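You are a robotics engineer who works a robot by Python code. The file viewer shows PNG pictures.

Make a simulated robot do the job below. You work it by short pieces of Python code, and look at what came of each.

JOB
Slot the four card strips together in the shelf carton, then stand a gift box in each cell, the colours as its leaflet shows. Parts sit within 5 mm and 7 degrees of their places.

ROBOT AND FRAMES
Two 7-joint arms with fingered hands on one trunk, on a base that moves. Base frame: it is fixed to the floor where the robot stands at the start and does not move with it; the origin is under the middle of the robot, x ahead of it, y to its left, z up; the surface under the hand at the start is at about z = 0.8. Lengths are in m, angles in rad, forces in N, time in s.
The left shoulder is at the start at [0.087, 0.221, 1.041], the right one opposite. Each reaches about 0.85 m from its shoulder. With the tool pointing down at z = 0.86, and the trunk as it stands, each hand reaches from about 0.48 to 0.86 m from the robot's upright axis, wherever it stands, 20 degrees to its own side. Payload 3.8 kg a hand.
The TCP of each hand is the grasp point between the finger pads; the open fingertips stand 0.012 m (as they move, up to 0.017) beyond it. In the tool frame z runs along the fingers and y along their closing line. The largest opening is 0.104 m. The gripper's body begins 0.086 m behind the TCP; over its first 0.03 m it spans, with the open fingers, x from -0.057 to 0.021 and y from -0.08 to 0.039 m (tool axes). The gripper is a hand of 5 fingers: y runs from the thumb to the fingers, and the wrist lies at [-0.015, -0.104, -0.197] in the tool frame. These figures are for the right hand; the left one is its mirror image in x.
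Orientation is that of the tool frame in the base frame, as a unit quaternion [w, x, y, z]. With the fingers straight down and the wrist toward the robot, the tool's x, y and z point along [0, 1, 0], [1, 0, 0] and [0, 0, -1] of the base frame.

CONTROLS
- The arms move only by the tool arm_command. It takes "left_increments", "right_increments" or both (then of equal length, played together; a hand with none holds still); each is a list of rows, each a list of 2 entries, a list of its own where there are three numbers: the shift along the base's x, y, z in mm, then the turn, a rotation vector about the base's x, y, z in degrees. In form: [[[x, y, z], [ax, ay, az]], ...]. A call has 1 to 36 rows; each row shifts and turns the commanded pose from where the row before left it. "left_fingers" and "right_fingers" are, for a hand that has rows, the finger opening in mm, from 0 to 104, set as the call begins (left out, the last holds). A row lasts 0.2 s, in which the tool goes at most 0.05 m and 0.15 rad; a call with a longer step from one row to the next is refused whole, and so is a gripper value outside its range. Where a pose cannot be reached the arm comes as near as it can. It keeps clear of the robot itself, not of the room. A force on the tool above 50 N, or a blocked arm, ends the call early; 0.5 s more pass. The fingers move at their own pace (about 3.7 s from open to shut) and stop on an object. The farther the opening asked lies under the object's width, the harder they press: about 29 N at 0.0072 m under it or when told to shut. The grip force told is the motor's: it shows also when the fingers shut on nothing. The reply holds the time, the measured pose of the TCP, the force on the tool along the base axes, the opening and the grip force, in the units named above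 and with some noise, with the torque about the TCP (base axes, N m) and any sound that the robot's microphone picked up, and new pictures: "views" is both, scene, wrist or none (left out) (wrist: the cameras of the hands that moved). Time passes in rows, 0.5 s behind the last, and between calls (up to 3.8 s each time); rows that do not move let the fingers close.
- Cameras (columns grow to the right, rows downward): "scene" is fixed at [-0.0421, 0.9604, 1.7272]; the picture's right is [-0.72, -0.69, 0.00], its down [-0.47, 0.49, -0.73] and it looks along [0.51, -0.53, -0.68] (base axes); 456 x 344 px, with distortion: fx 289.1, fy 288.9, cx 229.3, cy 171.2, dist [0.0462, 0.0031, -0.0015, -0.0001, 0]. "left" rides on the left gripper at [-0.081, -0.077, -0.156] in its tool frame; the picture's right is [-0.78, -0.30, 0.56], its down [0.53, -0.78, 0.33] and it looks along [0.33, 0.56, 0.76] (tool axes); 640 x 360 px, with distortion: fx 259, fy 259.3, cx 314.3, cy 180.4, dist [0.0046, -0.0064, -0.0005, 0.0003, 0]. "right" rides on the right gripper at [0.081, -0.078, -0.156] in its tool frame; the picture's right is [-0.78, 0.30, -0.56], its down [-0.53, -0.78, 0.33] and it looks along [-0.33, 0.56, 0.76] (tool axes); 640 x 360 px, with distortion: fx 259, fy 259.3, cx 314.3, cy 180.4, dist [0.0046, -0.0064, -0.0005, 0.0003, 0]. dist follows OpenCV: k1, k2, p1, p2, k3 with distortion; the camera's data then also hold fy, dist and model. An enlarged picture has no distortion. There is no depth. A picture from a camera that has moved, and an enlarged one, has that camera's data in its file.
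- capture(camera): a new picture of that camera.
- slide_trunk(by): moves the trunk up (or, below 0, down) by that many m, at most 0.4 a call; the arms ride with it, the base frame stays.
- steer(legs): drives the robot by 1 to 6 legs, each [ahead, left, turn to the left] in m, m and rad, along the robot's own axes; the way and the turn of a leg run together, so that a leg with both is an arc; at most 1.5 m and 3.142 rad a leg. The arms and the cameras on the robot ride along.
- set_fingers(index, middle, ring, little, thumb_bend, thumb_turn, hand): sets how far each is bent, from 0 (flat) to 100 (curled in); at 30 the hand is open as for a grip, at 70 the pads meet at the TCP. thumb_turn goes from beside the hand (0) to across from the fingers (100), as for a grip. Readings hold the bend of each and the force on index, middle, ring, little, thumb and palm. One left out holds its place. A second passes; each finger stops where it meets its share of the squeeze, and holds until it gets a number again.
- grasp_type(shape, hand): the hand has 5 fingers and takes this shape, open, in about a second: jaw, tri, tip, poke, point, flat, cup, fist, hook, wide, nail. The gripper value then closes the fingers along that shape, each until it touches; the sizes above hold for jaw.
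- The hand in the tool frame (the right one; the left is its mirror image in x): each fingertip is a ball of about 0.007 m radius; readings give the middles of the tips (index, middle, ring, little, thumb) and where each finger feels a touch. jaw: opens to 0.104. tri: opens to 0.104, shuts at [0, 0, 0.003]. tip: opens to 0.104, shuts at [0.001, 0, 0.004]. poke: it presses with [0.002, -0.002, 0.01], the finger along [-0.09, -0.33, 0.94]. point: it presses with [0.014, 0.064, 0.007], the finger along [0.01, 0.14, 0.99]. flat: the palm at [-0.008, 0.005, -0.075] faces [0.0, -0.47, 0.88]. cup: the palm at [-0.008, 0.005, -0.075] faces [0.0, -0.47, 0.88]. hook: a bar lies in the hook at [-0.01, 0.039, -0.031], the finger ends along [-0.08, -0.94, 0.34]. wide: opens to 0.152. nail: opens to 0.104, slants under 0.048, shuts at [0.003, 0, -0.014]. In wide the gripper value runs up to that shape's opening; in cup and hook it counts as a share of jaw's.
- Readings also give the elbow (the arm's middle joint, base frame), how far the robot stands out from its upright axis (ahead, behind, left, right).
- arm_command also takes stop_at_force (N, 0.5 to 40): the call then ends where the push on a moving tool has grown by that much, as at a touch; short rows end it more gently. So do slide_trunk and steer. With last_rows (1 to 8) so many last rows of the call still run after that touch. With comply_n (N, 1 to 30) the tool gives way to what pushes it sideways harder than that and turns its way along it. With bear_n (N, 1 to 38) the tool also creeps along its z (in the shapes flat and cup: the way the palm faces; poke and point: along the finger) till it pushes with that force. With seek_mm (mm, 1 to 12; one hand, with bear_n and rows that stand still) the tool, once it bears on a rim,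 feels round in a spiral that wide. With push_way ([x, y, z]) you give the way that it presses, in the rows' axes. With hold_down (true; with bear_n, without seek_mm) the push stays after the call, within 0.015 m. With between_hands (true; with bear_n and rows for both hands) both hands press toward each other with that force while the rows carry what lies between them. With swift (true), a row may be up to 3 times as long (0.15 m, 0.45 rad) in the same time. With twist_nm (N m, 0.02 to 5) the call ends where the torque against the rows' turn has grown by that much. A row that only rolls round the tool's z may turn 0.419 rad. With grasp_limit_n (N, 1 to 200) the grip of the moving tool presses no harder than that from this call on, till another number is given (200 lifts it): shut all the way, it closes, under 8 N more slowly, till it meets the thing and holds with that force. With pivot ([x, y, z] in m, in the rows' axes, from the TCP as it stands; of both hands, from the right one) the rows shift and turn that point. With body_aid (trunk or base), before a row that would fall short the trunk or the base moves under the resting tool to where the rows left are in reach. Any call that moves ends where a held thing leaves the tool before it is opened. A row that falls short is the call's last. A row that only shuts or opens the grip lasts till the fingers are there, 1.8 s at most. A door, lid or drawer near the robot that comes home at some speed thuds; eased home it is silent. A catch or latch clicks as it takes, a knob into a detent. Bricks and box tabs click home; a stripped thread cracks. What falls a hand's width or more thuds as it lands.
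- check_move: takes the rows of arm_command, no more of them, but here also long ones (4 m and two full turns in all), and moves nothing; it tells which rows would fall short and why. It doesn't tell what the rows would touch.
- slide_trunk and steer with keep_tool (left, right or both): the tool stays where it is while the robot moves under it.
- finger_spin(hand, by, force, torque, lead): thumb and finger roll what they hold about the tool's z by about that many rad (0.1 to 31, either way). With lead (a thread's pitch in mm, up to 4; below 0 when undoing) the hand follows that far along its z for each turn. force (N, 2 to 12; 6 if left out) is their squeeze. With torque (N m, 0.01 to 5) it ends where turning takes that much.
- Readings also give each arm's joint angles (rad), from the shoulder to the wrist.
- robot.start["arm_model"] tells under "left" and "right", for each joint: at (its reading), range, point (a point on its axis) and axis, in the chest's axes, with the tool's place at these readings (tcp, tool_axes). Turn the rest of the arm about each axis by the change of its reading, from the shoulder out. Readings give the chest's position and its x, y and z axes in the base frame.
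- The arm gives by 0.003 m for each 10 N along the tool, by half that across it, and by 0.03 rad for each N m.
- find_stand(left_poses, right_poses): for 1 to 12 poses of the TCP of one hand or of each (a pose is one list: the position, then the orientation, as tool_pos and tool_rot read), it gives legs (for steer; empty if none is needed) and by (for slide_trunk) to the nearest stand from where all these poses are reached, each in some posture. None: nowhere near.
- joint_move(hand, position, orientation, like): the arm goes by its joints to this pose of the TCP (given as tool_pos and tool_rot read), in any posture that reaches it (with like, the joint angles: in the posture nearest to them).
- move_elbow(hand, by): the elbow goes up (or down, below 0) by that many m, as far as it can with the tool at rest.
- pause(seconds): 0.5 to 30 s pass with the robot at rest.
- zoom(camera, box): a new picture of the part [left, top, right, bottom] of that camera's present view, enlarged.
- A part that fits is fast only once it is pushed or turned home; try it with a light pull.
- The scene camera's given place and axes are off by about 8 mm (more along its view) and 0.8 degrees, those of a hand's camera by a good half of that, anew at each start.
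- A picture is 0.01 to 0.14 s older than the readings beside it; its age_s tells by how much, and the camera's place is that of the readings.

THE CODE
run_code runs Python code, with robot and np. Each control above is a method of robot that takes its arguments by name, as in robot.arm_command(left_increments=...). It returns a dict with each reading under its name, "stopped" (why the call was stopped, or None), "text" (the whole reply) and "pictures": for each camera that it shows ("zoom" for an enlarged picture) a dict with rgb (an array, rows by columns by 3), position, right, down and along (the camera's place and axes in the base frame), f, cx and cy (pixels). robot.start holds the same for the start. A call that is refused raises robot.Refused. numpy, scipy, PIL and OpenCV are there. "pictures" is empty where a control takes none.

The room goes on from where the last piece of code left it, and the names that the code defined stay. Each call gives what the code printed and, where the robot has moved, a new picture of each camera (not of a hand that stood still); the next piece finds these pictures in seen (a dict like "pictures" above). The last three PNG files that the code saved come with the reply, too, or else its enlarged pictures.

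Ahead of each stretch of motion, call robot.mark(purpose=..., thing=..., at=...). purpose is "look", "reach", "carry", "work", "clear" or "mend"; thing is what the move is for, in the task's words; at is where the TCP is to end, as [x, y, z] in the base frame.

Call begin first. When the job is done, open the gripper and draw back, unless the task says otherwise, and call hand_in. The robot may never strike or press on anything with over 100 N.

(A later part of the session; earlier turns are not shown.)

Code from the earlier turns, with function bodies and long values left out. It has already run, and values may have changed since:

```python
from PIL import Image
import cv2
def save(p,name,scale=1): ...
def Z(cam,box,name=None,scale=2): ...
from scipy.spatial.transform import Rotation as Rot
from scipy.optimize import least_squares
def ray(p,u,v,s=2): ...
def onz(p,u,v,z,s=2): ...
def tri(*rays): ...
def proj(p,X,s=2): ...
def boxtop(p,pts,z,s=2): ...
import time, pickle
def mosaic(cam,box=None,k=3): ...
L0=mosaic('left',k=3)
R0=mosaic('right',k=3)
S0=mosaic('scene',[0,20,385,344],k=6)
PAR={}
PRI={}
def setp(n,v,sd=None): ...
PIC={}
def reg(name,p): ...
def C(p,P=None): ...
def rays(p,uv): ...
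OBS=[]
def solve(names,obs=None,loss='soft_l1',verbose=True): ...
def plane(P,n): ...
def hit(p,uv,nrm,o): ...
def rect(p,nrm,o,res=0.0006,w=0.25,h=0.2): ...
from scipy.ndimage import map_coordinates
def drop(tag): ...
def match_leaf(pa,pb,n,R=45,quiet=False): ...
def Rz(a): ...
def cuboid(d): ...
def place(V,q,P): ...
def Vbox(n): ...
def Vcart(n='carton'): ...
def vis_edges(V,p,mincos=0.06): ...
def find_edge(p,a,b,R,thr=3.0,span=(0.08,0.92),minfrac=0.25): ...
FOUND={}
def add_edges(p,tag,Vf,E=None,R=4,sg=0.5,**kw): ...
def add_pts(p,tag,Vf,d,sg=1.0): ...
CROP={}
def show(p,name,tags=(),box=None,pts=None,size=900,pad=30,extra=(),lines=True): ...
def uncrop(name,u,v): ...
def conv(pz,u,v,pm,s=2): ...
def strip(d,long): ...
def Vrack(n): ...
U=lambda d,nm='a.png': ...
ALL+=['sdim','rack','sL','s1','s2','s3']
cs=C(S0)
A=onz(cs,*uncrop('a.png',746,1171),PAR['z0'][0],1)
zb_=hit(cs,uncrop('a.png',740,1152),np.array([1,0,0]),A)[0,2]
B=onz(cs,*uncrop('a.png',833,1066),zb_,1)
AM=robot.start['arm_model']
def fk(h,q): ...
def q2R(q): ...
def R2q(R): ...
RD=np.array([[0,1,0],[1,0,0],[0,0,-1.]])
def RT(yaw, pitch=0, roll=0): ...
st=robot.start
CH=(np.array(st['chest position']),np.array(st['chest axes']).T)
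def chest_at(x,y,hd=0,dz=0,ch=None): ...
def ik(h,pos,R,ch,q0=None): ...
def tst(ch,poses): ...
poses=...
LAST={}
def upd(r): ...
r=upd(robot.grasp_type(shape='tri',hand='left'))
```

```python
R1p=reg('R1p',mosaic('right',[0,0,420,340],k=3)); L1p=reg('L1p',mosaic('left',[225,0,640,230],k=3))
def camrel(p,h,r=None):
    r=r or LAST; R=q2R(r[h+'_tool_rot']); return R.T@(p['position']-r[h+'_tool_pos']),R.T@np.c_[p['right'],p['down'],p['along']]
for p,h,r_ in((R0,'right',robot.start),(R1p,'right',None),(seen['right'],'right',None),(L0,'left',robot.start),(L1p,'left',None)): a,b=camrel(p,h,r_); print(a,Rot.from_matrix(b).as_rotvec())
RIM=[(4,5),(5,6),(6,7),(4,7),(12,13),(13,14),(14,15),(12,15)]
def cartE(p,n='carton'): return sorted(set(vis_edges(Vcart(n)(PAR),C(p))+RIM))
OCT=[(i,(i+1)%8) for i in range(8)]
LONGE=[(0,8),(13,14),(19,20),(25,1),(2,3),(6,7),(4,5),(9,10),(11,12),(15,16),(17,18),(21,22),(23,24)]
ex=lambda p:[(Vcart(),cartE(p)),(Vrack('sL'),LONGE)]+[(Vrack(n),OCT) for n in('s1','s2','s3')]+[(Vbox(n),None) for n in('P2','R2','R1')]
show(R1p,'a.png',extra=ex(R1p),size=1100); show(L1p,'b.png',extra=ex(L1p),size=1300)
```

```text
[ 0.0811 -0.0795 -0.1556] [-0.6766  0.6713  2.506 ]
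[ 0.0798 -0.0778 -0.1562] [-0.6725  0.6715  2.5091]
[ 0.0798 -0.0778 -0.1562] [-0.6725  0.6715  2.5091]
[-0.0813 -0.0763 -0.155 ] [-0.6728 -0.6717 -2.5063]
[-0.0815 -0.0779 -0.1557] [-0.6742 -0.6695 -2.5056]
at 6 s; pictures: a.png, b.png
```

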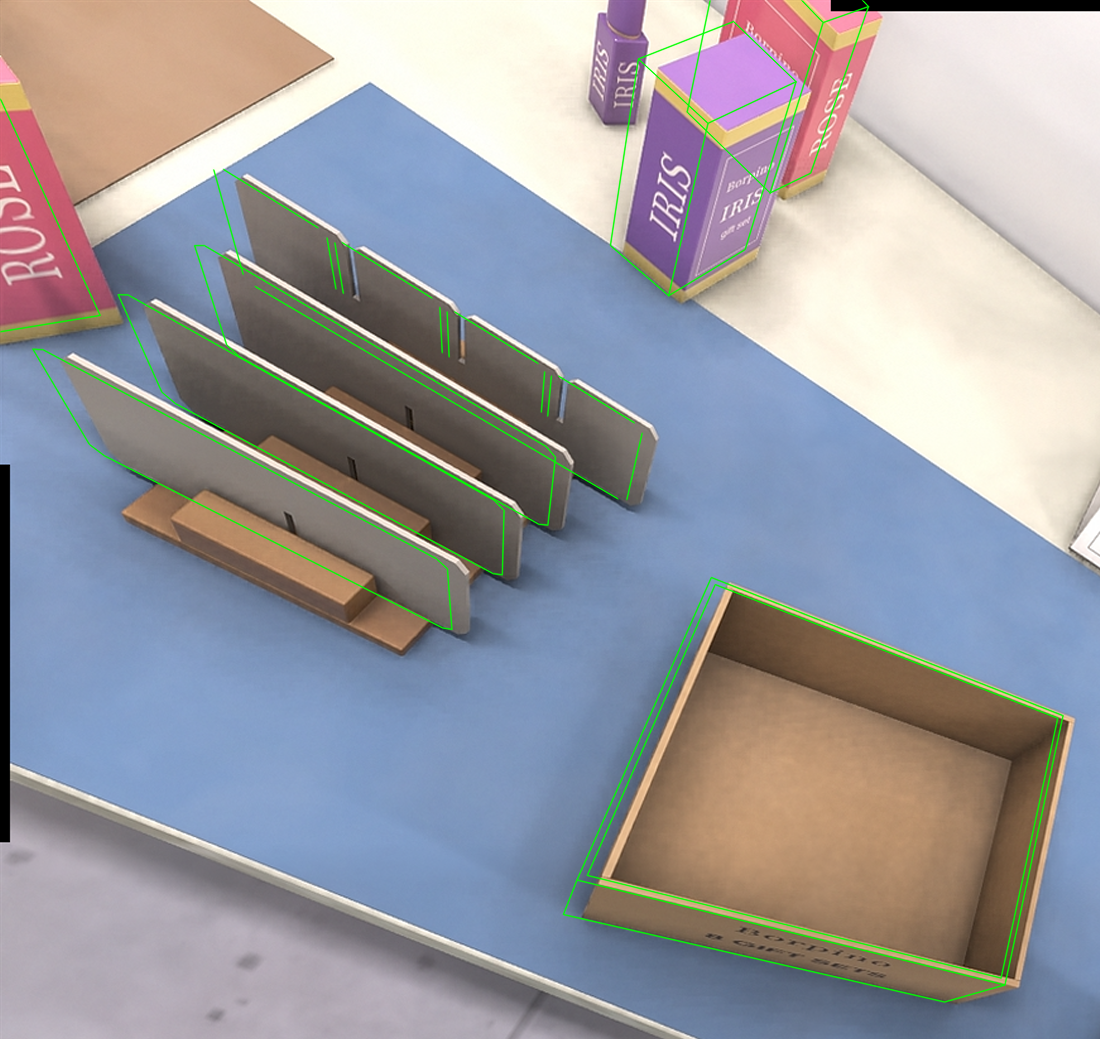

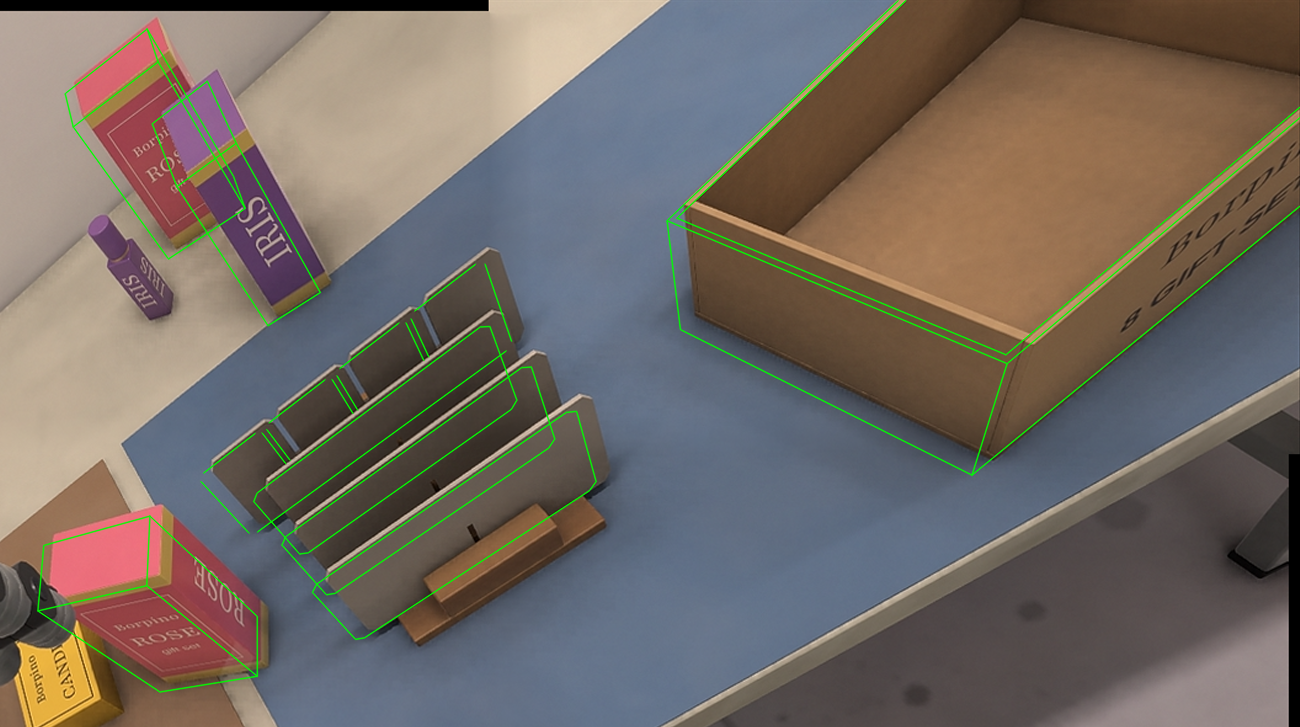

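```python
add_pts(R1p,'carton',Vcart(),U({4:(727,584),5:(1076,718),6:(1020,987),7:(600,883),3:(584,916),9:(1011,761)}))
add_pts(R1p,'s1',Vrack('s1'),U({0:(68,359),1:(455,562),2:(465,576),4:(460,633)}))
add_pts(R1p,'sL',Vrack('sL'),U({0:(243,179),1:(649,428),2:(655,441),4:(633,506)}))
add_pts(R1p,'P2',Vbox('P2'),U({7:(659,68),4:(752,32),5:(810,89),6:(726,131),2:(684,302),3:(623,252),1:(757,257)}))
add_pts(L1p,'carton',Vcart(),U({4:(686,206),7:(1025,344),3:(992,457),0:(696,315),9:(1021,18)},'b.png'))
add_pts(L1p,'s1',Vrack('s1'),U({0:(330,574),1:(584,397),2:(593,400),5:(373,631)},'b.png'))
add_pts(L1p,'R1',Vbox('R1'),U({5:(54,534),6:(163,505),7:(159,576),2:(268,612),3:(268,667)},'b.png'))
add_pts(L1p,'P2',Vbox('P2'),U({4:(162,113),5:(218,70),6:(247,129),7:(188,174),2:(330,283),3:(277,316)},'b.png'))
def C(p,P=None):
    P=P or PAR; c=P['cal_'+p['cam']]+P.get('n_'+p.get('name',''),0)
    R=np.c_[p['right'],p['down'],p['along']]; R2=R@cv2.Rodrigues(c[:3].copy())[0]; pos=p['position']+R@c[3:]
    if p.get('stand'):
        o=P[p['stand']]; c0=STANDS[p['stand']]; Q=Rz(o[2]); R2=Q@R2; pos=Q@(pos-c0)+c0+[o[0],o[1],0]
    q=dict(p); q.update(position=pos,right=R2[:,0],down=R2[:,1],along=R2[:,2]); return q
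STANDS={'st1':np.array([0,.604,0])}; setp('st1',[0,0,0],[.008,.008,.008]); R1p['stand']=L1p['stand']='st1'
match_leaf(S0,R1p,'lf1')
ALL+=['n_R1p','n_L1p','st1']
t=time.time(); s=solve(ALL); print(time.time()-t)
```

```text
lf1 S0 R1p 77 shift mm [ 6.3738 -0.1109]
cost 115.9 n 1110
cal_scene [ 0.0042  0.013   0.0074 -0.0099  0.0034  0.0117] +- [0.0013 0.0031 0.0029 0.0046 0.0038 0.0072]
cal_left [ 0.0007 -0.0041 -0.0078 -0.0009 -0.0001 -0.0003] +- [0.0029 0.002  0.0033 0.0035 0.0033 0.0043]
cal_right [ 0.0117  0.0117 -0.0034  0.002   0.0019  0.0008] +- [0.0028 0.0021 0.0033 0.0036 0.0034 0.0045]
lf1 [0.0411 0.5216 0.881 ] +- [0.0042 0.0017 0.0065]
lf2 [0.0325 0.5237 0.9043] +- [0.0044 0.0018 0.007 ]
z0 [0.795] +- [0.0051]
bdim [0.0616 0.0366 0.1231] +- [0.0004 0.0003 0.0008]
cdim [0.137  0.1732 0.0751 0.0024 0.0033] +- [0.0009 0.0011 0.0007 0.0003 0.0007]
carton [0.578  0.5205 0.2167] +- [0.0039 0.0039 0.0044]
P1 [0.5271 0.3107 0.2324] +- [0.0037 0.0034 0.0074]
R2 [0.9325 0.7676 1.3837] +- [0.0054 0.0054 0.012 ]
P2 [ 0.8318  0.7496 -0.142 ] +- [0.0049 0.0051 0.0065]
R1 [0.618  0.9022 1.1268] +- [0.0046 0.0055 0.0073]
G2 [ 0.6182 -0.6805 -1.1758] +- [0.0057 0.0069 0.0137]
G1 [ 0.5462 -0.6723  1.539 ] +- [0.0055 0.0068 0.0102]
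O2 [ 0.9743 -0.5177  0.5251] +- [0.0064 0.0066 0.0281]
O1 [ 0.7241 -0.4376 -0.6798] +- [0.0053 0.0058 0.0161]
sdim [0.1663 0.1315 0.0696 0.0024 0.0039 0.0029 0.0028 0.0422] +- [0.0011 0.0009 0.0009 0.0003 0.0002 0.0004 0.0003 0.0003]
rack [0.0076 0.0301] +- [0.0009 0.005 ]
sL [ 0.6689  0.7631  0.0008 -0.0097] +- [0.0044 0.0049 0.0029 0.0095]
s1 [ 0.5722  0.7601 -0.002  -0.0181] +- [0.0042 0.0048 0.0029 0.0073]
s2 [ 0.6044  0.7611 -0.0004 -0.0135] +- [0.0043 0.0048 0.0033 0.0113]
s3 [ 0.6363  0.7621  0.0016 -0.0064] +- [0.0044 0.0049 0.0033 0.0113]
st1 [-0.0013  0.0062 -0.0009] +- [0.0025 0.0039 0.0016]
2.0505576133728027
at 6 s; pictures: none, as the robot has not moved
```

```python
def tips(h,r=None):
    r=r or LAST; return np.array(r[h+'_fingertips'])@q2R(r[h+'_tool_rot']).T+r[h+'_tool_pos']
def tipview(p,X,half=45,size=450):
    cp=C(p); uv=proj(cp,X,1); c=uv.mean(0); im=show(p,'tmp',box=[c[0]-half,c[1]-half,c[0]+half,c[1]+half],size=size); l,t,s=CROP['tmp']
    for q,x in zip(uv,np.atleast_2d(X)):
        d=x-cp['position']; d/=np.linalg.norm(d); a=np.cross(d,[0,0,1]);a/=np.linalg.norm(a);b=np.cross(d,a); th=np.linspace(0,6.283,24)
        for w in proj(cp,x+0.007*(np.outer(np.cos(th),a)+np.outer(np.sin(th),b)),1): cv2.circle(im,(int((w[0]-l)*s),int((w[1]-t)*s)),1,(0,255,0),-1)
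        cv2.circle(im,(int((q[0]-l)*s),int((q[1]-t)*s)),2,(255,0,0),-1)
    return cv2.resize(im,(size,size))
rows=[]
for p,h in((R0,'right'),(L0,'left')):
    X=tips(h,robot.start); rows.append(np.hstack([tipview(p,X[:3],90),tipview(p,X[4:],70),tipview(S0,X[:4],50)]))
Image.fromarray(np.vstack(rows)).save('a.png')
```

```text
at 6 s; pictures: a.png
```

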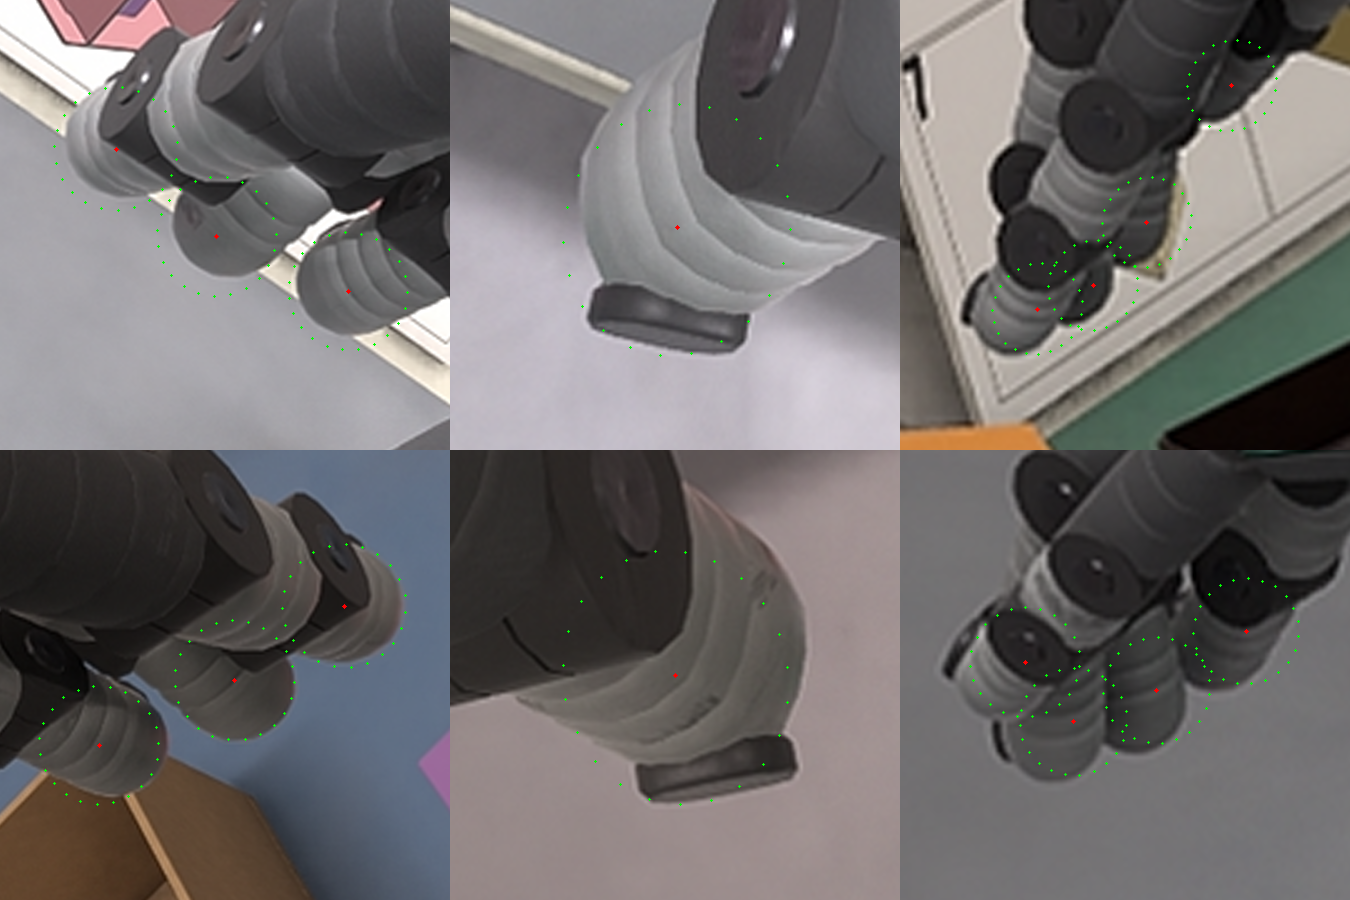

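```python
def addtips(p,h,d,sg):
    X=tips(h,robot.start); uv=proj(C(p),X,1); add_pts(p,'tips'+h,lambda P,X=X:X,{i:uv[i]+np.array(v) for i,v in d.items()},sg)
addtips(R0,'right',{0:(1.6,-2.4),1:(4,-5.2),2:(1.2,-4),4:(4.7,-3.7)},4)
addtips(L0,'left',{0:(1.6,.8),1:(2.8,2.4),2:(5.6,-1.2),4:(5.6,-3.7)},4)
addtips(S0,'right',{0:(-5,.6),1:(-4.6,0),2:(-1.5,0)},2)
addtips(S0,'left',{0:(-5.5,2.2),1:(-3.8,3.1),2:(-4,3.7),3:(-4.4,2.4)},2.5)
def backtop(E,N,tops): return E+[(a+N,b+N) for a,b in tops]
LT=[(0,8),(13,14),(19,20),(25,1)]
for it,Rr in enumerate((2.0,1.5)):
    for p in(S0,R1p,L1p):
        add_edges(p,'carton',Vcart(),cartE(p),R=Rr)
        add_edges(p,'sL',Vrack('sL'),backtop(LT+[(2,3)],26,LT)+([(32,33)] if p is not R1p else [(6,7)]),R=Rr)
        for n in('s1','s2','s3'): add_edges(p,n,Vrack(n),[(0,1),(14,15)]+([(2,3),(20,21)] if p is not R1p else [(16,17),(6,7)])+([(4,5,(0.0,1.0))] if n=='s1' else []),R=Rr,minfrac=0.15)
        for n in('P2','R2','R1'): add_edges(p,n,Vbox(n),R=Rr+1)
    add_edges(L0,'carton',Vcart(),[(5,6),(13,14),(1,2),(2,3,(0.02,.25)),(4,5,(.7,.95))],R=Rr)
    for p in(S0,L0): add_edges(p,'P1',Vbox('P1'),R=Rr)
    s=solve(ALL,verbose=2*it)
show(R1p,'a.png',['carton','sL','s1','s2','s3','P2'],size=1100)
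```

```text
cost 175.9 n 1242
cal_scene [ 0.0048  0.013   0.0093 -0.0075  0.0019  0.0154] +- [0.0006 0.0014 0.0012 0.0019 0.001  0.0023]
cal_left [ 0.0006 -0.0044 -0.0069 -0.0013 -0.0003 -0.002 ] +- [0.0017 0.0014 0.0017 0.0006 0.0006 0.0007]
cal_right [ 0.0129  0.0124 -0.0018  0.0011  0.0032 -0.0018] +- [0.0017 0.0014 0.0017 0.0006 0.0006 0.0008]
n_L0 [ 0.0002  0.0003 -0.0002 -0.0001  0.     -0.0005] +- [0.0012 0.0012 0.0012 0.0004 0.0004 0.0004]
n_R0 [-0.     -0.0004  0.0007 -0.     -0.0002  0.0002] +- [0.0012 0.0011 0.0012 0.0004 0.0004 0.0004]
lf1 [0.0399 0.5207 0.8744] +- [0.0019 0.001  0.0018]
lf2 [0.0317 0.5225 0.8972] +- [0.0023 0.0011 0.0019]
z0 [0.7994] +- [0.0012]
bdim [0.0618 0.0368 0.1224] +- [0.0002 0.0001 0.0003]
cdim [0.1374 0.1723 0.0758 0.0028 0.003 ] +- [0.0003 0.0004 0.0003 0.0001 0.002 ]
carton [0.5759 0.5188 0.2165] +- [0.001  0.001  0.0019]
P1 [0.5256 0.3099 0.2321] +- [0.0007 0.0006 0.0036]
R2 [0.9296 0.7631 1.3821] +- [0.0018 0.0017 0.0052]
P2 [ 0.8292  0.7462 -0.1377] +- [0.0016 0.0016 0.0031]
R1 [0.6168 0.8978 1.1283] +- [0.0015 0.0018 0.0036]
G2 [ 0.6143 -0.6752 -1.1802] +- [0.0016 0.0022 0.0126]
G1 [ 0.5428 -0.6667  1.5383] +- [0.0015 0.0021 0.0096]
O2 [ 0.9692 -0.5147  0.5159] +- [0.0021 0.0023 0.0272]
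O1 [ 0.72   -0.4342 -0.6829] +- [0.0015 0.0019 0.0157]
sdim [0.1652 0.1301 0.0704 0.0018 0.004  0.003  0.003  0.0425] +- [0.0004 0.0003 0.0006 0.0001 0.002  0.001  0.002  0.002 ]
rack [0.0075 0.0302] +- [0.0005 0.0028]
sL [ 0.6659  0.7595 -0.0013 -0.0054] +- [0.0014 0.0015 0.0023 0.0057]
s1 [ 0.5695  0.7565  0.0003 -0.0016] +- [0.0013 0.0015 0.0023 0.0039]
s2 [ 0.6017  0.7575  0.0005 -0.0026] +- [0.0013 0.0015 0.0024 0.0048]
s3 [0.6336 0.7584 0.0003 0.0009] +- [0.0014 0.0015 0.0025 0.0061]
n_R1p [ 0.0005  0.0008 -0.0008  0.      0.0002 -0.0002] +- [0.0012 0.0011 0.0012 0.0004 0.0004 0.0004]
n_L1p [-0.0002 -0.0005 -0.      0.0001 -0.      0.0005] +- [0.0012 0.0012 0.0012 0.0004 0.0004 0.0004]
st1 [-0.0003  0.0024 -0.0009] +- [0.0011 0.0015 0.0015]
at 6 s; pictures: a.png
```

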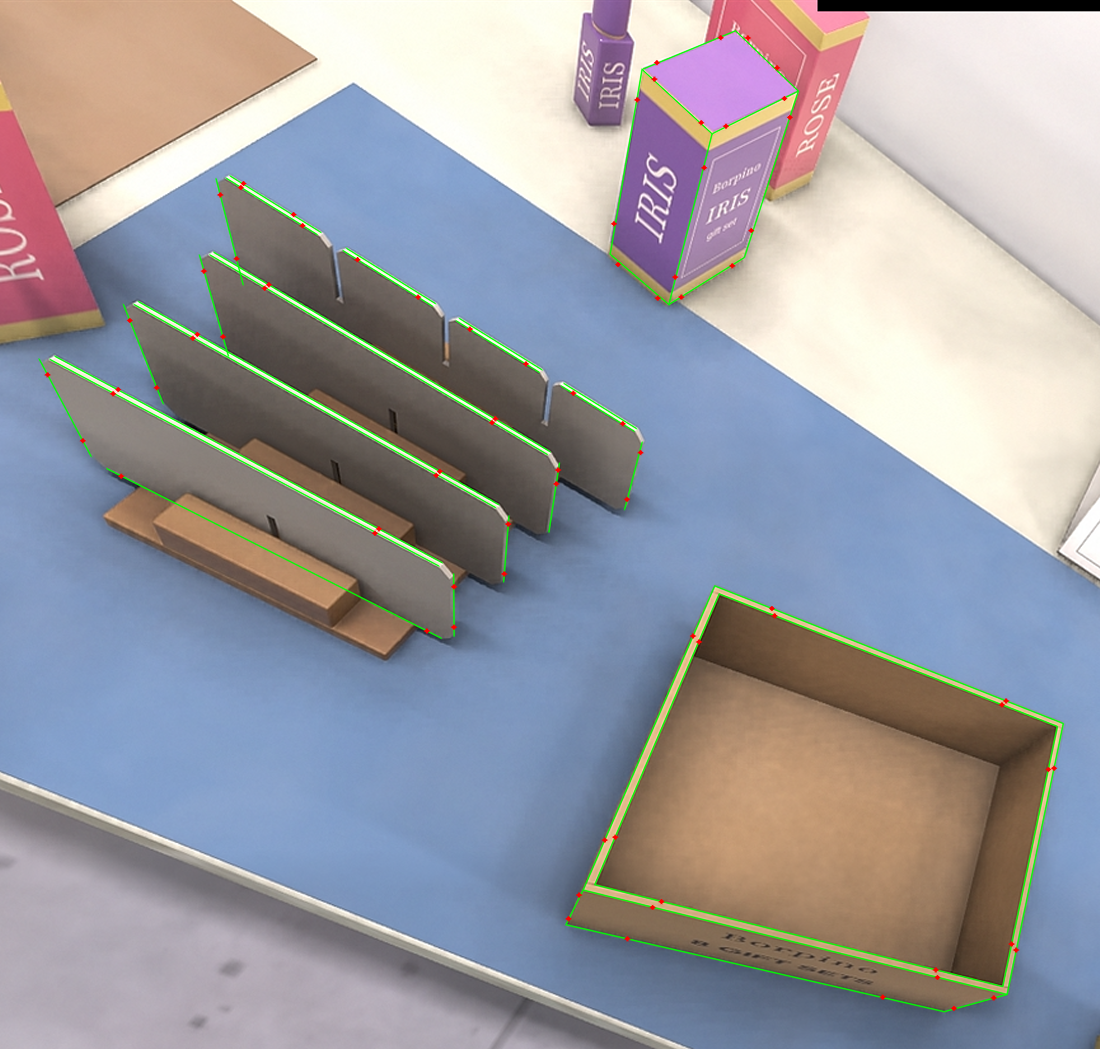

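```python
from scipy.spatial.transform import Slerp
from scipy.ndimage import gaussian_filter1d
PAR['sdim'][4:]=[.004,.003,.003,.042]; PRI['sdim'][0][7]=.042; PRI['sdim'][1][7]=.0002
CUR={'stand':'st1'}
def w2r(pos,R=None):
    o=PAR[CUR['stand']]; c0=STANDS[CUR['stand']]; Q=Rz(o[2]); p=Q.T@(np.array(pos,float)-c0-[o[0],o[1],0])+c0
    return p if R is None else (p,Q.T@R)
def r2w(pos,R):
    o=PAR[CUR['stand']]; c0=STANDS[CUR['stand']]; Q=Rz(o[2]); return Q@(np.array(pos)-c0)+c0+[o[0],o[1],0],Q@R
def pose(h): return r2w(LAST[h+'_tool_pos'],q2R(LAST[h+'_tool_rot']))
def path(start,wps,v=0.045,w=0.135,n=None,blend=0.02):
    P=[np.array(start[0],float)]+[np.array(a[0],float) for a in wps]; Rs=[start[1]]
    for a in wps: Rs.append(Rs[-1] if a[1] is None else a[1])
    vs=[a[2] if len(a)>2 else v for a in wps]
    d=[max(np.linalg.norm(P[i+1]-P[i])/vs[i],Rot.from_matrix(Rs[i+1]@Rs[i].T).magnitude()/w,1e-3) for i in range(len(wps))]
    s=np.r_[0,np.cumsum(d)]; T=s[-1]; nn=max(int(np.ceil(T+(1.6 if T>1 else 0.7))),1)
    if n is None: n=nn
    assert n>=nn or n>=T+1,(n,nn)
    wt=np.minimum(1,np.minimum(np.arange(n)+0.9,n-np.arange(n)-0.35)/2.2); u=np.r_[0,np.cumsum(wt)]/wt.sum()*T; u[-1]=T
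    g=np.linspace(0,T,400); PP=np.c_[[np.interp(g,s,np.array(P)[:,k]) for k in range(3)]].T
    if len(wps)>1 and blend:
        ext=np.vstack([2*PP[0]-PP[:0:-1],PP,2*PP[-1]-PP[-2::-1]]); PP=gaussian_filter1d(ext,min(130,0.5/T*400),axis=0)[399:799]
    Pu=np.c_[[np.interp(u,g,PP[:,k]) for k in range(3)]].T; Pu[0]=P[0];Pu[-1]=P[-1]; Ru=Slerp(s,Rot.from_matrix(Rs))(np.clip(u,0,T))
    return [[(1000*(Pu[i+1]-Pu[i])).round(3).tolist(),np.degrees((Ru[i+1]*Ru[i].inv()).as_rotvec()).round(4).tolist()] for i in range(n)]
ZR=[[0,0,0],[0,0,0]]
def brief(r,hs=('left','right')):
    print('t',r.get('time_s'),'stopped:',r['stopped'],*[l for l in r['text'].split('\n') if not l.startswith(('left_','right_','time_s','trunk travel','robot x','stands out','chest'))])
    for h in hs:
        p,R=pose(h); e=np.degrees(Rot.from_matrix(R@RD.T).as_euler('ZYX'))
        print(' ',h,p,'ypr',e.round(2),'F',r[h+'_ft_force'],'M',r[h+'_moment'],'w',r[h+'_width'],'g',r[h+'_grasp_force'],r[h+'_finger forces'])
def mk(left=None,right=None,n=None,hold=0,start=None,**kw):
    W={h:w for h,w in(('left',left),('right',right)) if w is not None}; S={h:(start or {}).get(h) or pose(h) for h in W}
    cv=lambda h:[(w2r(a[0]),None if a[1] is None else w2r(a[0],a[1])[1],*a[2:]) for a in W[h]]
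    n=max([len(path(w2r(*S[h]),cv(h),**kw)) for h in W]+[n or 0])
    return {h+'_increments':path(w2r(*S[h]),cv(h),n=n,**kw)+[ZR]*hold for h in W}
def go(left=None,right=None,n=None,hold=0,v=0.045,w=0.135,check=True,**kw):
    a=mk(left,right,n,hold,v=v,w=w)
    if check:
        c=robot.check_move(**a)
        if check=='only' or not okmove(c): print('CHECK',c['text']); return None
    r=upd(robot.arm_command(**a,**kw)); brief(r,[k.split('_')[0] for k in a]); return r
def rackpose(n,off,depth):
    V=Vrack(n)(PAR); N=len(V)//2; a=(V[0]+V[N])/2;b=(V[1]+V[N+1])/2; e=(a-b)/np.linalg.norm(a-b)
    return (a+b)/2+off*e-[0,0,depth],np.degrees(np.arctan2(-e[0],e[1]))
g,yw=rackpose('sL',-0.060,0.009); print(g,yw)
a=mk(right=[(g+[-0.01,-0.01,0.085],RT(yw)),(g+[0,0,0.04],RT(yw))],n=13); print(np.array(a['right_increments']).reshape(-1,6))
c=robot.check_move(**a); print(c)
```

```text
[0.6673 0.6995 0.8682] 1.6566867077856107
[[  7.134    8.051   -7.905    0.0034  -0.0033   0.0775]
 [ 15.061   16.997  -16.687    0.0072  -0.007    0.1636]
 [ 17.439   19.681  -19.322    0.0083  -0.0081   0.1894]
 [ 17.439   19.681  -19.322    0.0083  -0.0081   0.1894]
 [ 17.439   19.681  -19.322    0.0083  -0.0081   0.1894]
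 [ 17.439   19.681  -19.322    0.0083  -0.0081   0.1894]
 [ 17.439   19.681  -19.322    0.0083  -0.0081   0.1894]
 [ 17.439   19.681  -19.322    0.0083  -0.0081   0.1894]
 [ 17.414   19.651  -19.35     0.0083  -0.0081   0.1894]
 [ 16.69    18.773  -20.162    0.0083  -0.0081   0.1894]
 [ 12.732   13.977  -24.602    0.005   -0.0049   0.1136]
 [  6.322    6.572  -22.071    0.       0.       0.    ]
 [  2.174    2.205   -9.05     0.       0.       0.    ]]
{'stopped': None, 'text': 'every row is in reach\nright fingertips at the last pose, as now bent (base frame): [[0.725, 0.707, 0.906], [0.726, 0.689, 0.905], [0.661, 0.671, 0.964], [0.659, 0.659, 0.97], [0.607, 0.695, 0.907]]', 'every row is in reach': '', 'right fingertips at the last pose, as now bent (base frame)': [[0.725, 0.707, 0.906], [0.726, 0.689, 0.905], [0.661, 0.671, 0.964], [0.659, 0.659, 0.97], [0.607, 0.695, 0.907]], 'pictures': {}}
at 6 s; pictures: scene
```

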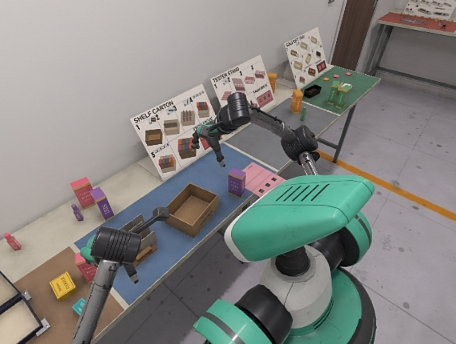

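```python
okmove=lambda c:c['text'].startswith('every row is in reach')
robot.mark(purpose='reach',thing='long card strip',at=w2r(g).tolist())
r=go(right=[(g+[-0.01,-0.01,0.08],RT(yw)),(g+[0,0,0.032],RT(yw))],n=13,right_fingers=15)
print(r['right_fingertips'],r['right_joint angles'],r['right_elbow'],r['chest position'])
def snap(cam,name,pts=None,box=None,k=3,pad=12):
    if box is None and pts is not None:
        p=robot.capture(camera=cam)['pictures'][cam]; p['cam']=cam
        if cam!='scene': p['stand']=CUR['stand']
        uv=proj(C(p),np.array(pts),1); box=[*(uv.min(0)-pad),*(uv.max(0)+pad)]
    p=reg(name,mosaic(cam,box,k))
    if cam!='scene': p['stand']=CUR['stand']
    p['tool']={h:(np.array(LAST[h+'_tool_pos']),q2R(LAST[h+'_tool_rot'])) for h in('left','right')}; p['tstand']=CUR['stand']
    return p
R2p=snap('right','R2p',box=[60,0,480,360],k=2); L2p=snap('left','L2p',box=[340,0,520,150],k=4)
save(R2p,'a.png',1.2);save(L2p,'b.png',1.2)
```

```text
t 9.2 stopped: None right joints allow a turn about the tool's z of: [0.698, -1.396]
  right [0.6679 0.699  0.8992] ypr [1.73 0.16 0.16] F [-0.1, -0.7, -0.3] M [0.01, 0.01, 0.0] w 0.0146 g 0.2 [0.0, 0.1, 0.0, 0.0, 0.0, 0.0]
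[[0.0088, 0.0138, 0.0048], [-0.0092, 0.0151, 0.0044], [-0.0246, -0.0063, -0.0548], [-0.0361, -0.007, -0.0618], [0.0009, -0.016, 0.0038]] [1.902, 0.007, -1.48, 1.065, 1.026, -1.346, 1.059] [0.38, 0.4101, 1.0627] [0.05, 0.6041, 1.0523]
at 9 s; pictures: scene, right, a.png, b.png
```

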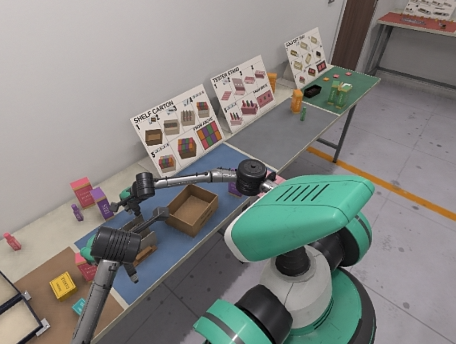

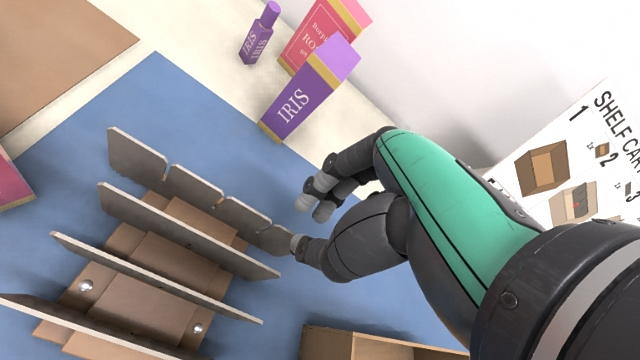

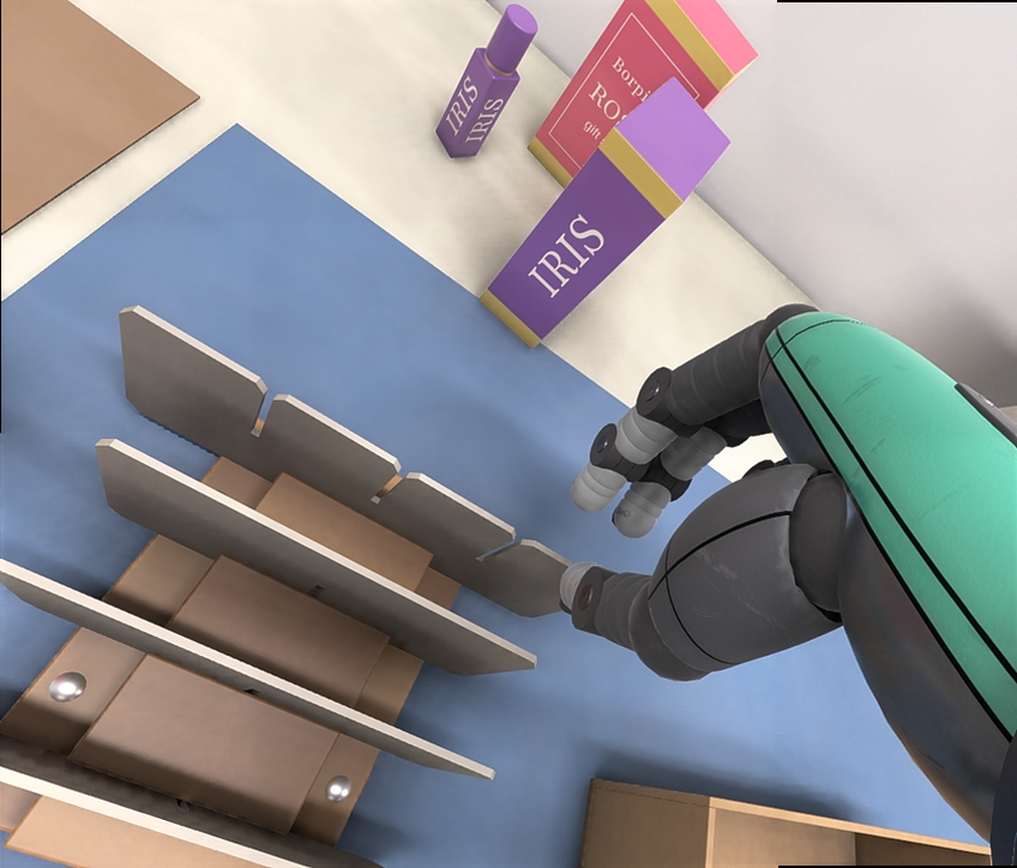

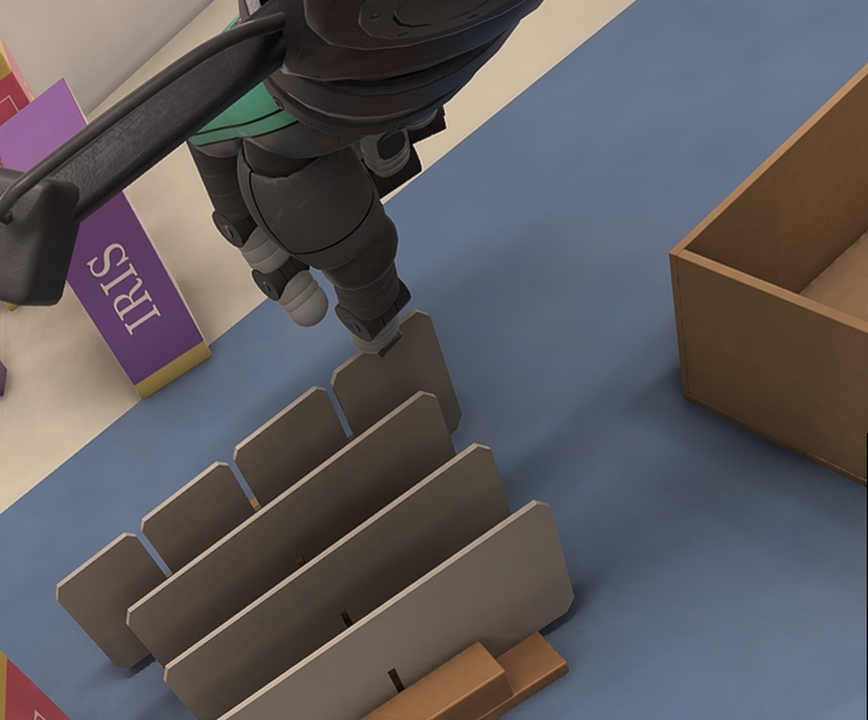

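```python
p_,R_=pose('right'); cp=C(R2p)
for uv,x in(((592,598),.010),((572,610),0),((590,632),0),((635,652),0),((680,680),0),((603,440),.018),((654,388),.018)):
    print(uv,R_.T@(hit(cp,np.array(uv)/1.2,R_[:,0],p_+x*R_[:,0])[0]-p_))
def stripE(Vf,p,long):
    V=Vf(PAR); N=len(V)//2; c=C(p)['position']; nx=V[N]-V[0]; near=N if (c-V[0])@nx>0 else 0; far=N-near
    tops=LT if long else [(0,1)]; E=[(a+o,b+o) for a,b in tops for o in(0,N)]; ey=V[7]-V[2]
    E+=[(6+far,7+far)] if (c-V[7])@ey>0 else [(6+near,7+near)]
    E+=[(2+far,3+far)] if (c-V[2])@ey<0 else [(2+near,3+near)]
    return E+[(4+near,5+near,(0.02,0.45)),(4+near,5+near,(0.55,0.98))]
for it,Rr in enumerate((2.0,1.5)):
    for n in('sL','s2','s3'): add_edges(R2p,n,Vrack(n),stripE(Vrack(n),R2p,n=='sL'),R=Rr)
    add_edges(R2p,'P2',Vbox('P2'),R=3); add_edges(R2p,'carton',Vcart(),cartE(R2p),R=Rr,minfrac=.1)
    s=solve(ALL+['n_R2p'],verbose=False)
ALL+=['n_R2p']
for n in('cal_right','n_R2p','sL','sdim','rack','st1','z0'): print(n,PAR[n])
print(rackpose('sL',-0.060,0.009),pose('right')[0])
show(R2p,'a.png',['sL','s2','s3','P2'],size=1000)
```

```text
(592, 598) [ 0.01   -0.0266 -0.0236]
(572, 610) [-0.     -0.021   0.0052]
(590, 632) [ 0.     -0.0293 -0.0096]
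(635, 652) [ 0.     -0.0367 -0.0334]
(680, 680) [ 0.     -0.044  -0.0521]
(603, 440) [ 0.018   0.0226 -0.0125]
(654, 388) [ 0.018   0.0327 -0.0333]
cal_right [ 0.0146  0.0146 -0.0001  0.0008  0.0039 -0.002 ]
n_R2p [ 0.0048  0.0014 -0.0009 -0.0002  0.0002 -0.0002]
sL [ 0.6667  0.7599 -0.0025  0.0085]
sdim [0.1656 0.1304 0.0705 0.0015 0.004  0.003  0.003  0.042 ]
rack [0.0069 0.0304]
st1 [0.0007 0.0022 0.0014]
z0 [0.7989]
(array([0.669 , 0.7   , 0.8673]), np.float64(1.5978720787175407)) [0.6687 0.7004 0.8992]
at 9 s; pictures: a.png
```

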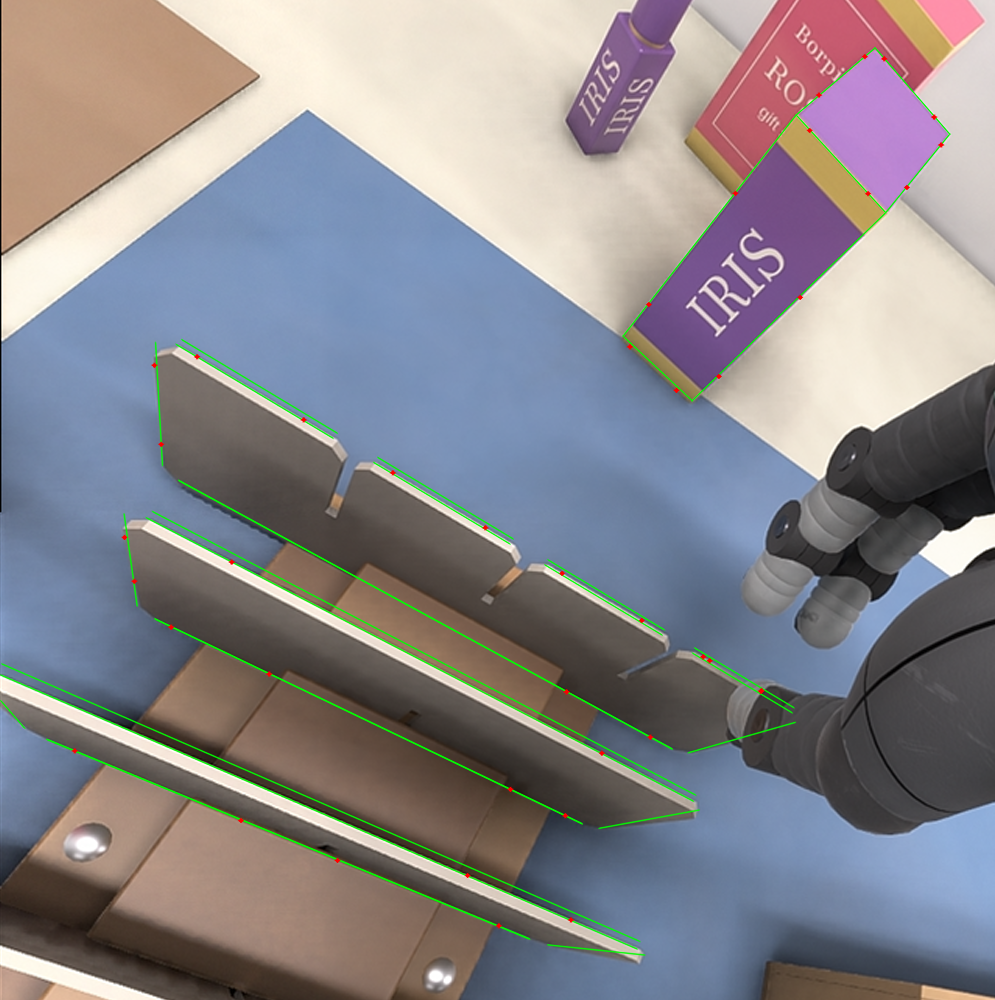

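```python
def preshift(p,uv,E,pre):
    if 'g' not in p: p['g']=cv2.GaussianBlur(p['rgb'].astype(np.float32),(0,0),0.9)
    sh=np.array([(i,j) for i in np.arange(-pre,pre+.1,.5) for j in np.arange(-pre,pre+.1,.5)]); sc=np.zeros(len(sh)); o=np.arange(-1.5*pre-2,1.5*pre+2.1,.5)
    for e in E:
        a,b=uv[e[0]],uv[e[1]]; L=np.linalg.norm(b-a)
        if L<8: continue
        t=(b-a)/L;n=np.array([-t[1],t[0]]); s=np.linspace(*(e[2] if len(e)>2 else (.08,.92)),24)*L
        Q=a+s[:,None,None]*t+o[None,:,None]*n
        I=np.stack([map_coordinates(p['g'][...,k],[Q[...,1],Q[...,0]],order=1,cval=np.nan) for k in range(3)],-1)
        G=np.sqrt(np.nan_to_num(np.linalg.norm(I[:,2:]-I[:,:-2],axis=2))).mean(0); sc+=np.interp(sh@n,o[1:-1],G)
    return sh[(sc-0.002*(sh**2).sum(1)).argmax()]
def add_edges(p,tag,Vf,E=None,R=4,sg=0.5,pre=0,**kw):
    cp=C(p); V=Vf(PAR); uv=proj(cp,V,1)
    if E is None: E=vis_edges(V,cp)
    if pre: d=preshift(p,uv,E,pre); uv=uv+d; print('pre',tag,p['name'],d)
    ee=[];mm=[]
    for e in E:
        m=find_edge(p,uv[e[0]],uv[e[1]],R,**({**kw,'span':e[2]} if len(e)>2 else kw))
        if m is not None: ee.append(e[:2]);mm.append(m)
    nm=p['name']; drop((tag,nm)); FOUND[(tag,nm)]=(ee,mm,Vf,E)
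    if not ee: return 0
    ee=np.array(ee);mm=np.array(mm)
    def fn(P,cams):
        uv=proj(cams[nm],Vf(P),1); a=uv[ee[:,0]];t=uv[ee[:,1]]-a; t/=np.linalg.norm(t,axis=1)[:,None]; d=mm-a[:,None]
        return (d[...,1]*t[:,None,0]-d[...,0]*t[:,None,1]).ravel()/sg
    OBS.append(((tag,nm),(nm,),fn)); return len(ee)
def resid(names):
    for o in OBS:
        if o[1][-1] in names:
            r=o[2](PAR,{n:C(PIC[n]) for n in o[1]}); print(o[0],len(r)//2,'rms %.1f max %.1f'%(np.sqrt((r**2).mean()),np.abs(r).max()),end='; ')
    print()
OBS[:]=[o for o in OBS if 'R2p' not in o[1]]; solve(ALL,verbose=False)
for it,Rr in enumerate((2.0,1.5)):
    pre=8*(it==0)
    for n in('sL','s2','s3'): add_edges(R2p,n,Vrack(n),[e if len(e)==2 else (e[0],e[1],(0.01,.16) if e[2][0]<.5 else (.84,.99)) for e in stripE(Vrack(n),R2p,n=='sL')],R=Rr,pre=pre)
    add_edges(R2p,'P2',Vbox('P2'),R=2,pre=pre); add_edges(R2p,'carton',Vcart(),cartE(R2p),R=Rr,minfrac=.1,pre=pre)
    s=solve(ALL,verbose=False)
for n in('cal_right','n_R2p','sL','sdim','rack','st1','z0'): print(n,PAR[n])
resid(['R2p','R1p','L1p','S0'])
print(rackpose('sL',-0.060,0.009),pose('right')[0])
show(R2p,'a.png',['sL','s2','s3'],size=800)
```

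```text
pre sL R2p [3.5 5.5]
pre s2 R2p [3. 5.]
pre s3 R2p [2. 5.]
pre P2 R2p [1.  5.5]
pre carton R2p [0. 3.]
cal_right [ 0.0116  0.0133 -0.0011  0.0009  0.0027 -0.0026]
n_R2p [ 0.0013  0.0004 -0.     -0.     -0.0006 -0.0004]
sL [ 0.6663  0.7586 -0.     -0.0024]
sdim [0.1649 0.1299 0.0705 0.002  0.004  0.003  0.003  0.042 ]
rack [0.0075 0.0288]
st1 [ 0.0008  0.002  -0.0003]
z0 [0.7995]
('G1', 'S0') 7 rms 0.5 max 1.0; ('G2', 'S0') 6 rms 0.5 max 1.1; ('O1', 'S0') 4 rms 0.3 max 0.4; ('O2', 'S0') 4 rms 0.7 max 1.6; ('lf1', 'S0', 'R1p') 77 rms 0.3 max 0.9; ('tipsright', 'S0') 3 rms 0.6 max 1.0; ('tipsleft', 'S0') 4 rms 0.4 max 0.9; ('carton', 'S0') 13 rms 0.3 max 0.6; ('sL', 'S0') 9 rms 2.7 max 4.8; ('s1', 'S0') 5 rms 0.3 max 0.4; ('s2', 'S0') 4 rms 0.3 max 0.5; ('s3', 'S0') 4 rms 0.6 max 1.3; ('P2', 'S0') 9 rms 1.9 max 4.8; ('R2', 'S0') 7 rms 0.8 max 1.4; ('R1', 'S0') 9 rms 0.7 max 2.1; ('carton', 'R1p') 11 rms 0.6 max 2.4; ('sL', 'R1p') 7 rms 0.5 max 1.6; ('s1', 'R1p') 5 rms 0.4 max 0.8; ('s2', 'R1p') 4 rms 0.3 max 0.6; ('s3', 'R1p') 4 rms 0.3 max 0.6; ('P2', 'R1p') 9 rms 2.3 max 5.5; ('R2', 'R1p') 6 rms 1.3 max 2.0; ('R1', 'R1p') 2 rms 1.0 max 1.5; ('carton', 'L1p') 10 rms 0.5 max 1.3; ('sL', 'L1p') 10 rms 2.8 max 4.8; ('s1', 'L1p') 5 rms 0.3 max 0.5; ('s2', 'L1p') 4 rms 0.4 max 0.9; ('s3', 'L1p') 4 rms 0.6 max 1.0; ('P2', 'L1p') 7 rms 0.9 max 2.0; ('R2', 'L1p') 7 rms 1.0 max 3.1; ('R1', 'L1p') 9 rms 0.9 max 1.6; ('P1', 'S0') 9 rms 0.7 max 2.0; ('sL', 'R2p') 12 rms 1.2 max 3.8; ('s2', 'R2p') 6 rms 0.3 max 0.7; ('s3', 'R2p') 6 rms 0.4 max 0.8; ('P2', 'R2p') 7 rms 1.6 max 3.5; ('carton', 'R2p') 4 rms 0.8 max 1.7; 
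(array([0.6678, 0.6986, 0.8686]), np.float64(1.64952580899264)) [0.6689 0.699  0.8992]
at 9 s; pictures: a.png
```

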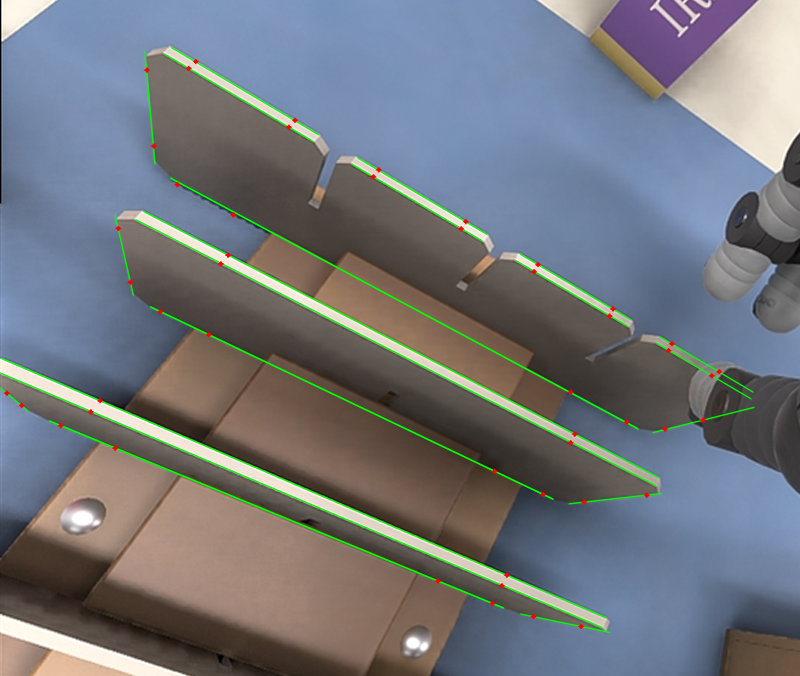

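```python
for p in(S0,L1p): add_edges(p,'sL',Vrack('sL'),FOUND[('sL',p['name'])][3],R=1.2)
solve(ALL,verbose=False)
g,yw=rackpose('sL',-0.060,0.009); print(g,yw)
r=go(right=[(g+[0.0005,0,0],RT(yw))],v=0.014)
r=upd(robot.arm_command(right_increments=[ZR]*3,right_fingers=0,grasp_limit_n=20)); brief(r,['right']); print(r['text'])
```

```text
[0.668  0.6987 0.8686] 1.6661061560220605
t 10.3 stopped: None right joints allow a turn about the tool's z of: [0.698, -1.396]
  right [0.6681 0.6968 0.8698] ypr [ 1.77 -0.16 -0.33] F [-0.6, 0.0, 0.7] M [-0.02, -0.01, -0.01] w 0.0146 g 0.0 [0.0, 0.0, 0.0, 0.1, 0.0, 0.1]
t 11.8 stopped: None right joints allow a turn about the tool's z of: [0.698, -1.396]
  right [0.668  0.698  0.8693] ypr [ 1.77  0.   -0.16] F [-1.4, -0.1, 0.5] M [0.05, 0.0, -0.01] w 0.0 g 20.0 [9.5, 7.9, 0.0, 0.0, 19.1, 0.0]
time_s: 11.8
left_tool_pos: [0.3992, 0.866, 1.0979]
left_tool_rot: [0.001, 0.708, 0.706, 0.0]
left_ft_force: [-1.2, -0.4, 0.6]
left_mean force: [0.14, -0.02, 0.14]
left_moment: [0.03, -0.01, -0.03]
left_width: 0.1022
left_grasp_force: 0.0
left_shape: tri
left_bend: [31.0, 30.0, 95.0, 96.0, 30.0, 97.0]
left_finger forces: [0.0, 0.1, 0.0, 0.0, 0.0, 0.0]
left_fingertips: [[-0.0081, 0.0583, 0.0026], [0.0086, 0.0589, 0.0038], [0.0252, -0.008, -0.0559], [0.0361, -0.0086, -0.0617], [-0.0001, -0.0599, 0.0019]]
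left_joint angles: [1.751, 1.204, -0.497, 2.218, 1.592, -2.011, 0.885]
left_elbow: [0.2072, 1.0914, 1.0584]
right_tool_pos: [0.6671, 0.6962, 0.8693]
right_tool_rot: [0.001, 0.696, 0.718, -0.001]
right_ft_force: [-1.4, -0.1, 0.5]
right_mean force: [-0.67, -0.01, -0.04]
right_moment: [0.05, 0.0, -0.01]
right_width: 0.0
right_grasp_force: 20.0
right_shape: tri
right_bend: [70.0, 71.0, 98.0, 99.0, 70.0, 100.0]
right_finger forces: [9.5, 7.9, 0.0, 0.0, 19.1, 0.0]
right_fingertips: [[0.006, 0.0052, 0.0035], [-0.009, 0.006, 0.0033], [-0.0249, -0.0071, -0.0593], [-0.0365, -0.0073, -0.0663], [-0.0016, -0.0058, 0.0031]]
right_touch: [[0.0063, 0.0012, 0.0038], [-0.0088, 0.0009, 0.0027], -, -, [-0.0003, -0.0015, 0.0032]]
right_joint angles: [1.855, 0.019, -1.506, 1.094, 0.981, -1.316, 1.096]
right_elbow: [0.3812, 0.4054, 1.0477]
right joints allow a turn about the tool's z of: [0.698, -1.396]
trunk travel left (down, up): [-0.133, 0.324]
robot x, y, heading: [-0.0046, 0.6041, -0.006]
stands out: [0.714, 0.316, 0.566, 0.329]
chest position: [0.0499, 0.6043, 1.0522]
chest axes: [[0.9629, -0.0039, -0.2698], [0.004, 1.0, -0.0003], [0.2698, -0.0008, 0.9629]]
at 12 s; pictures: scene, right
```

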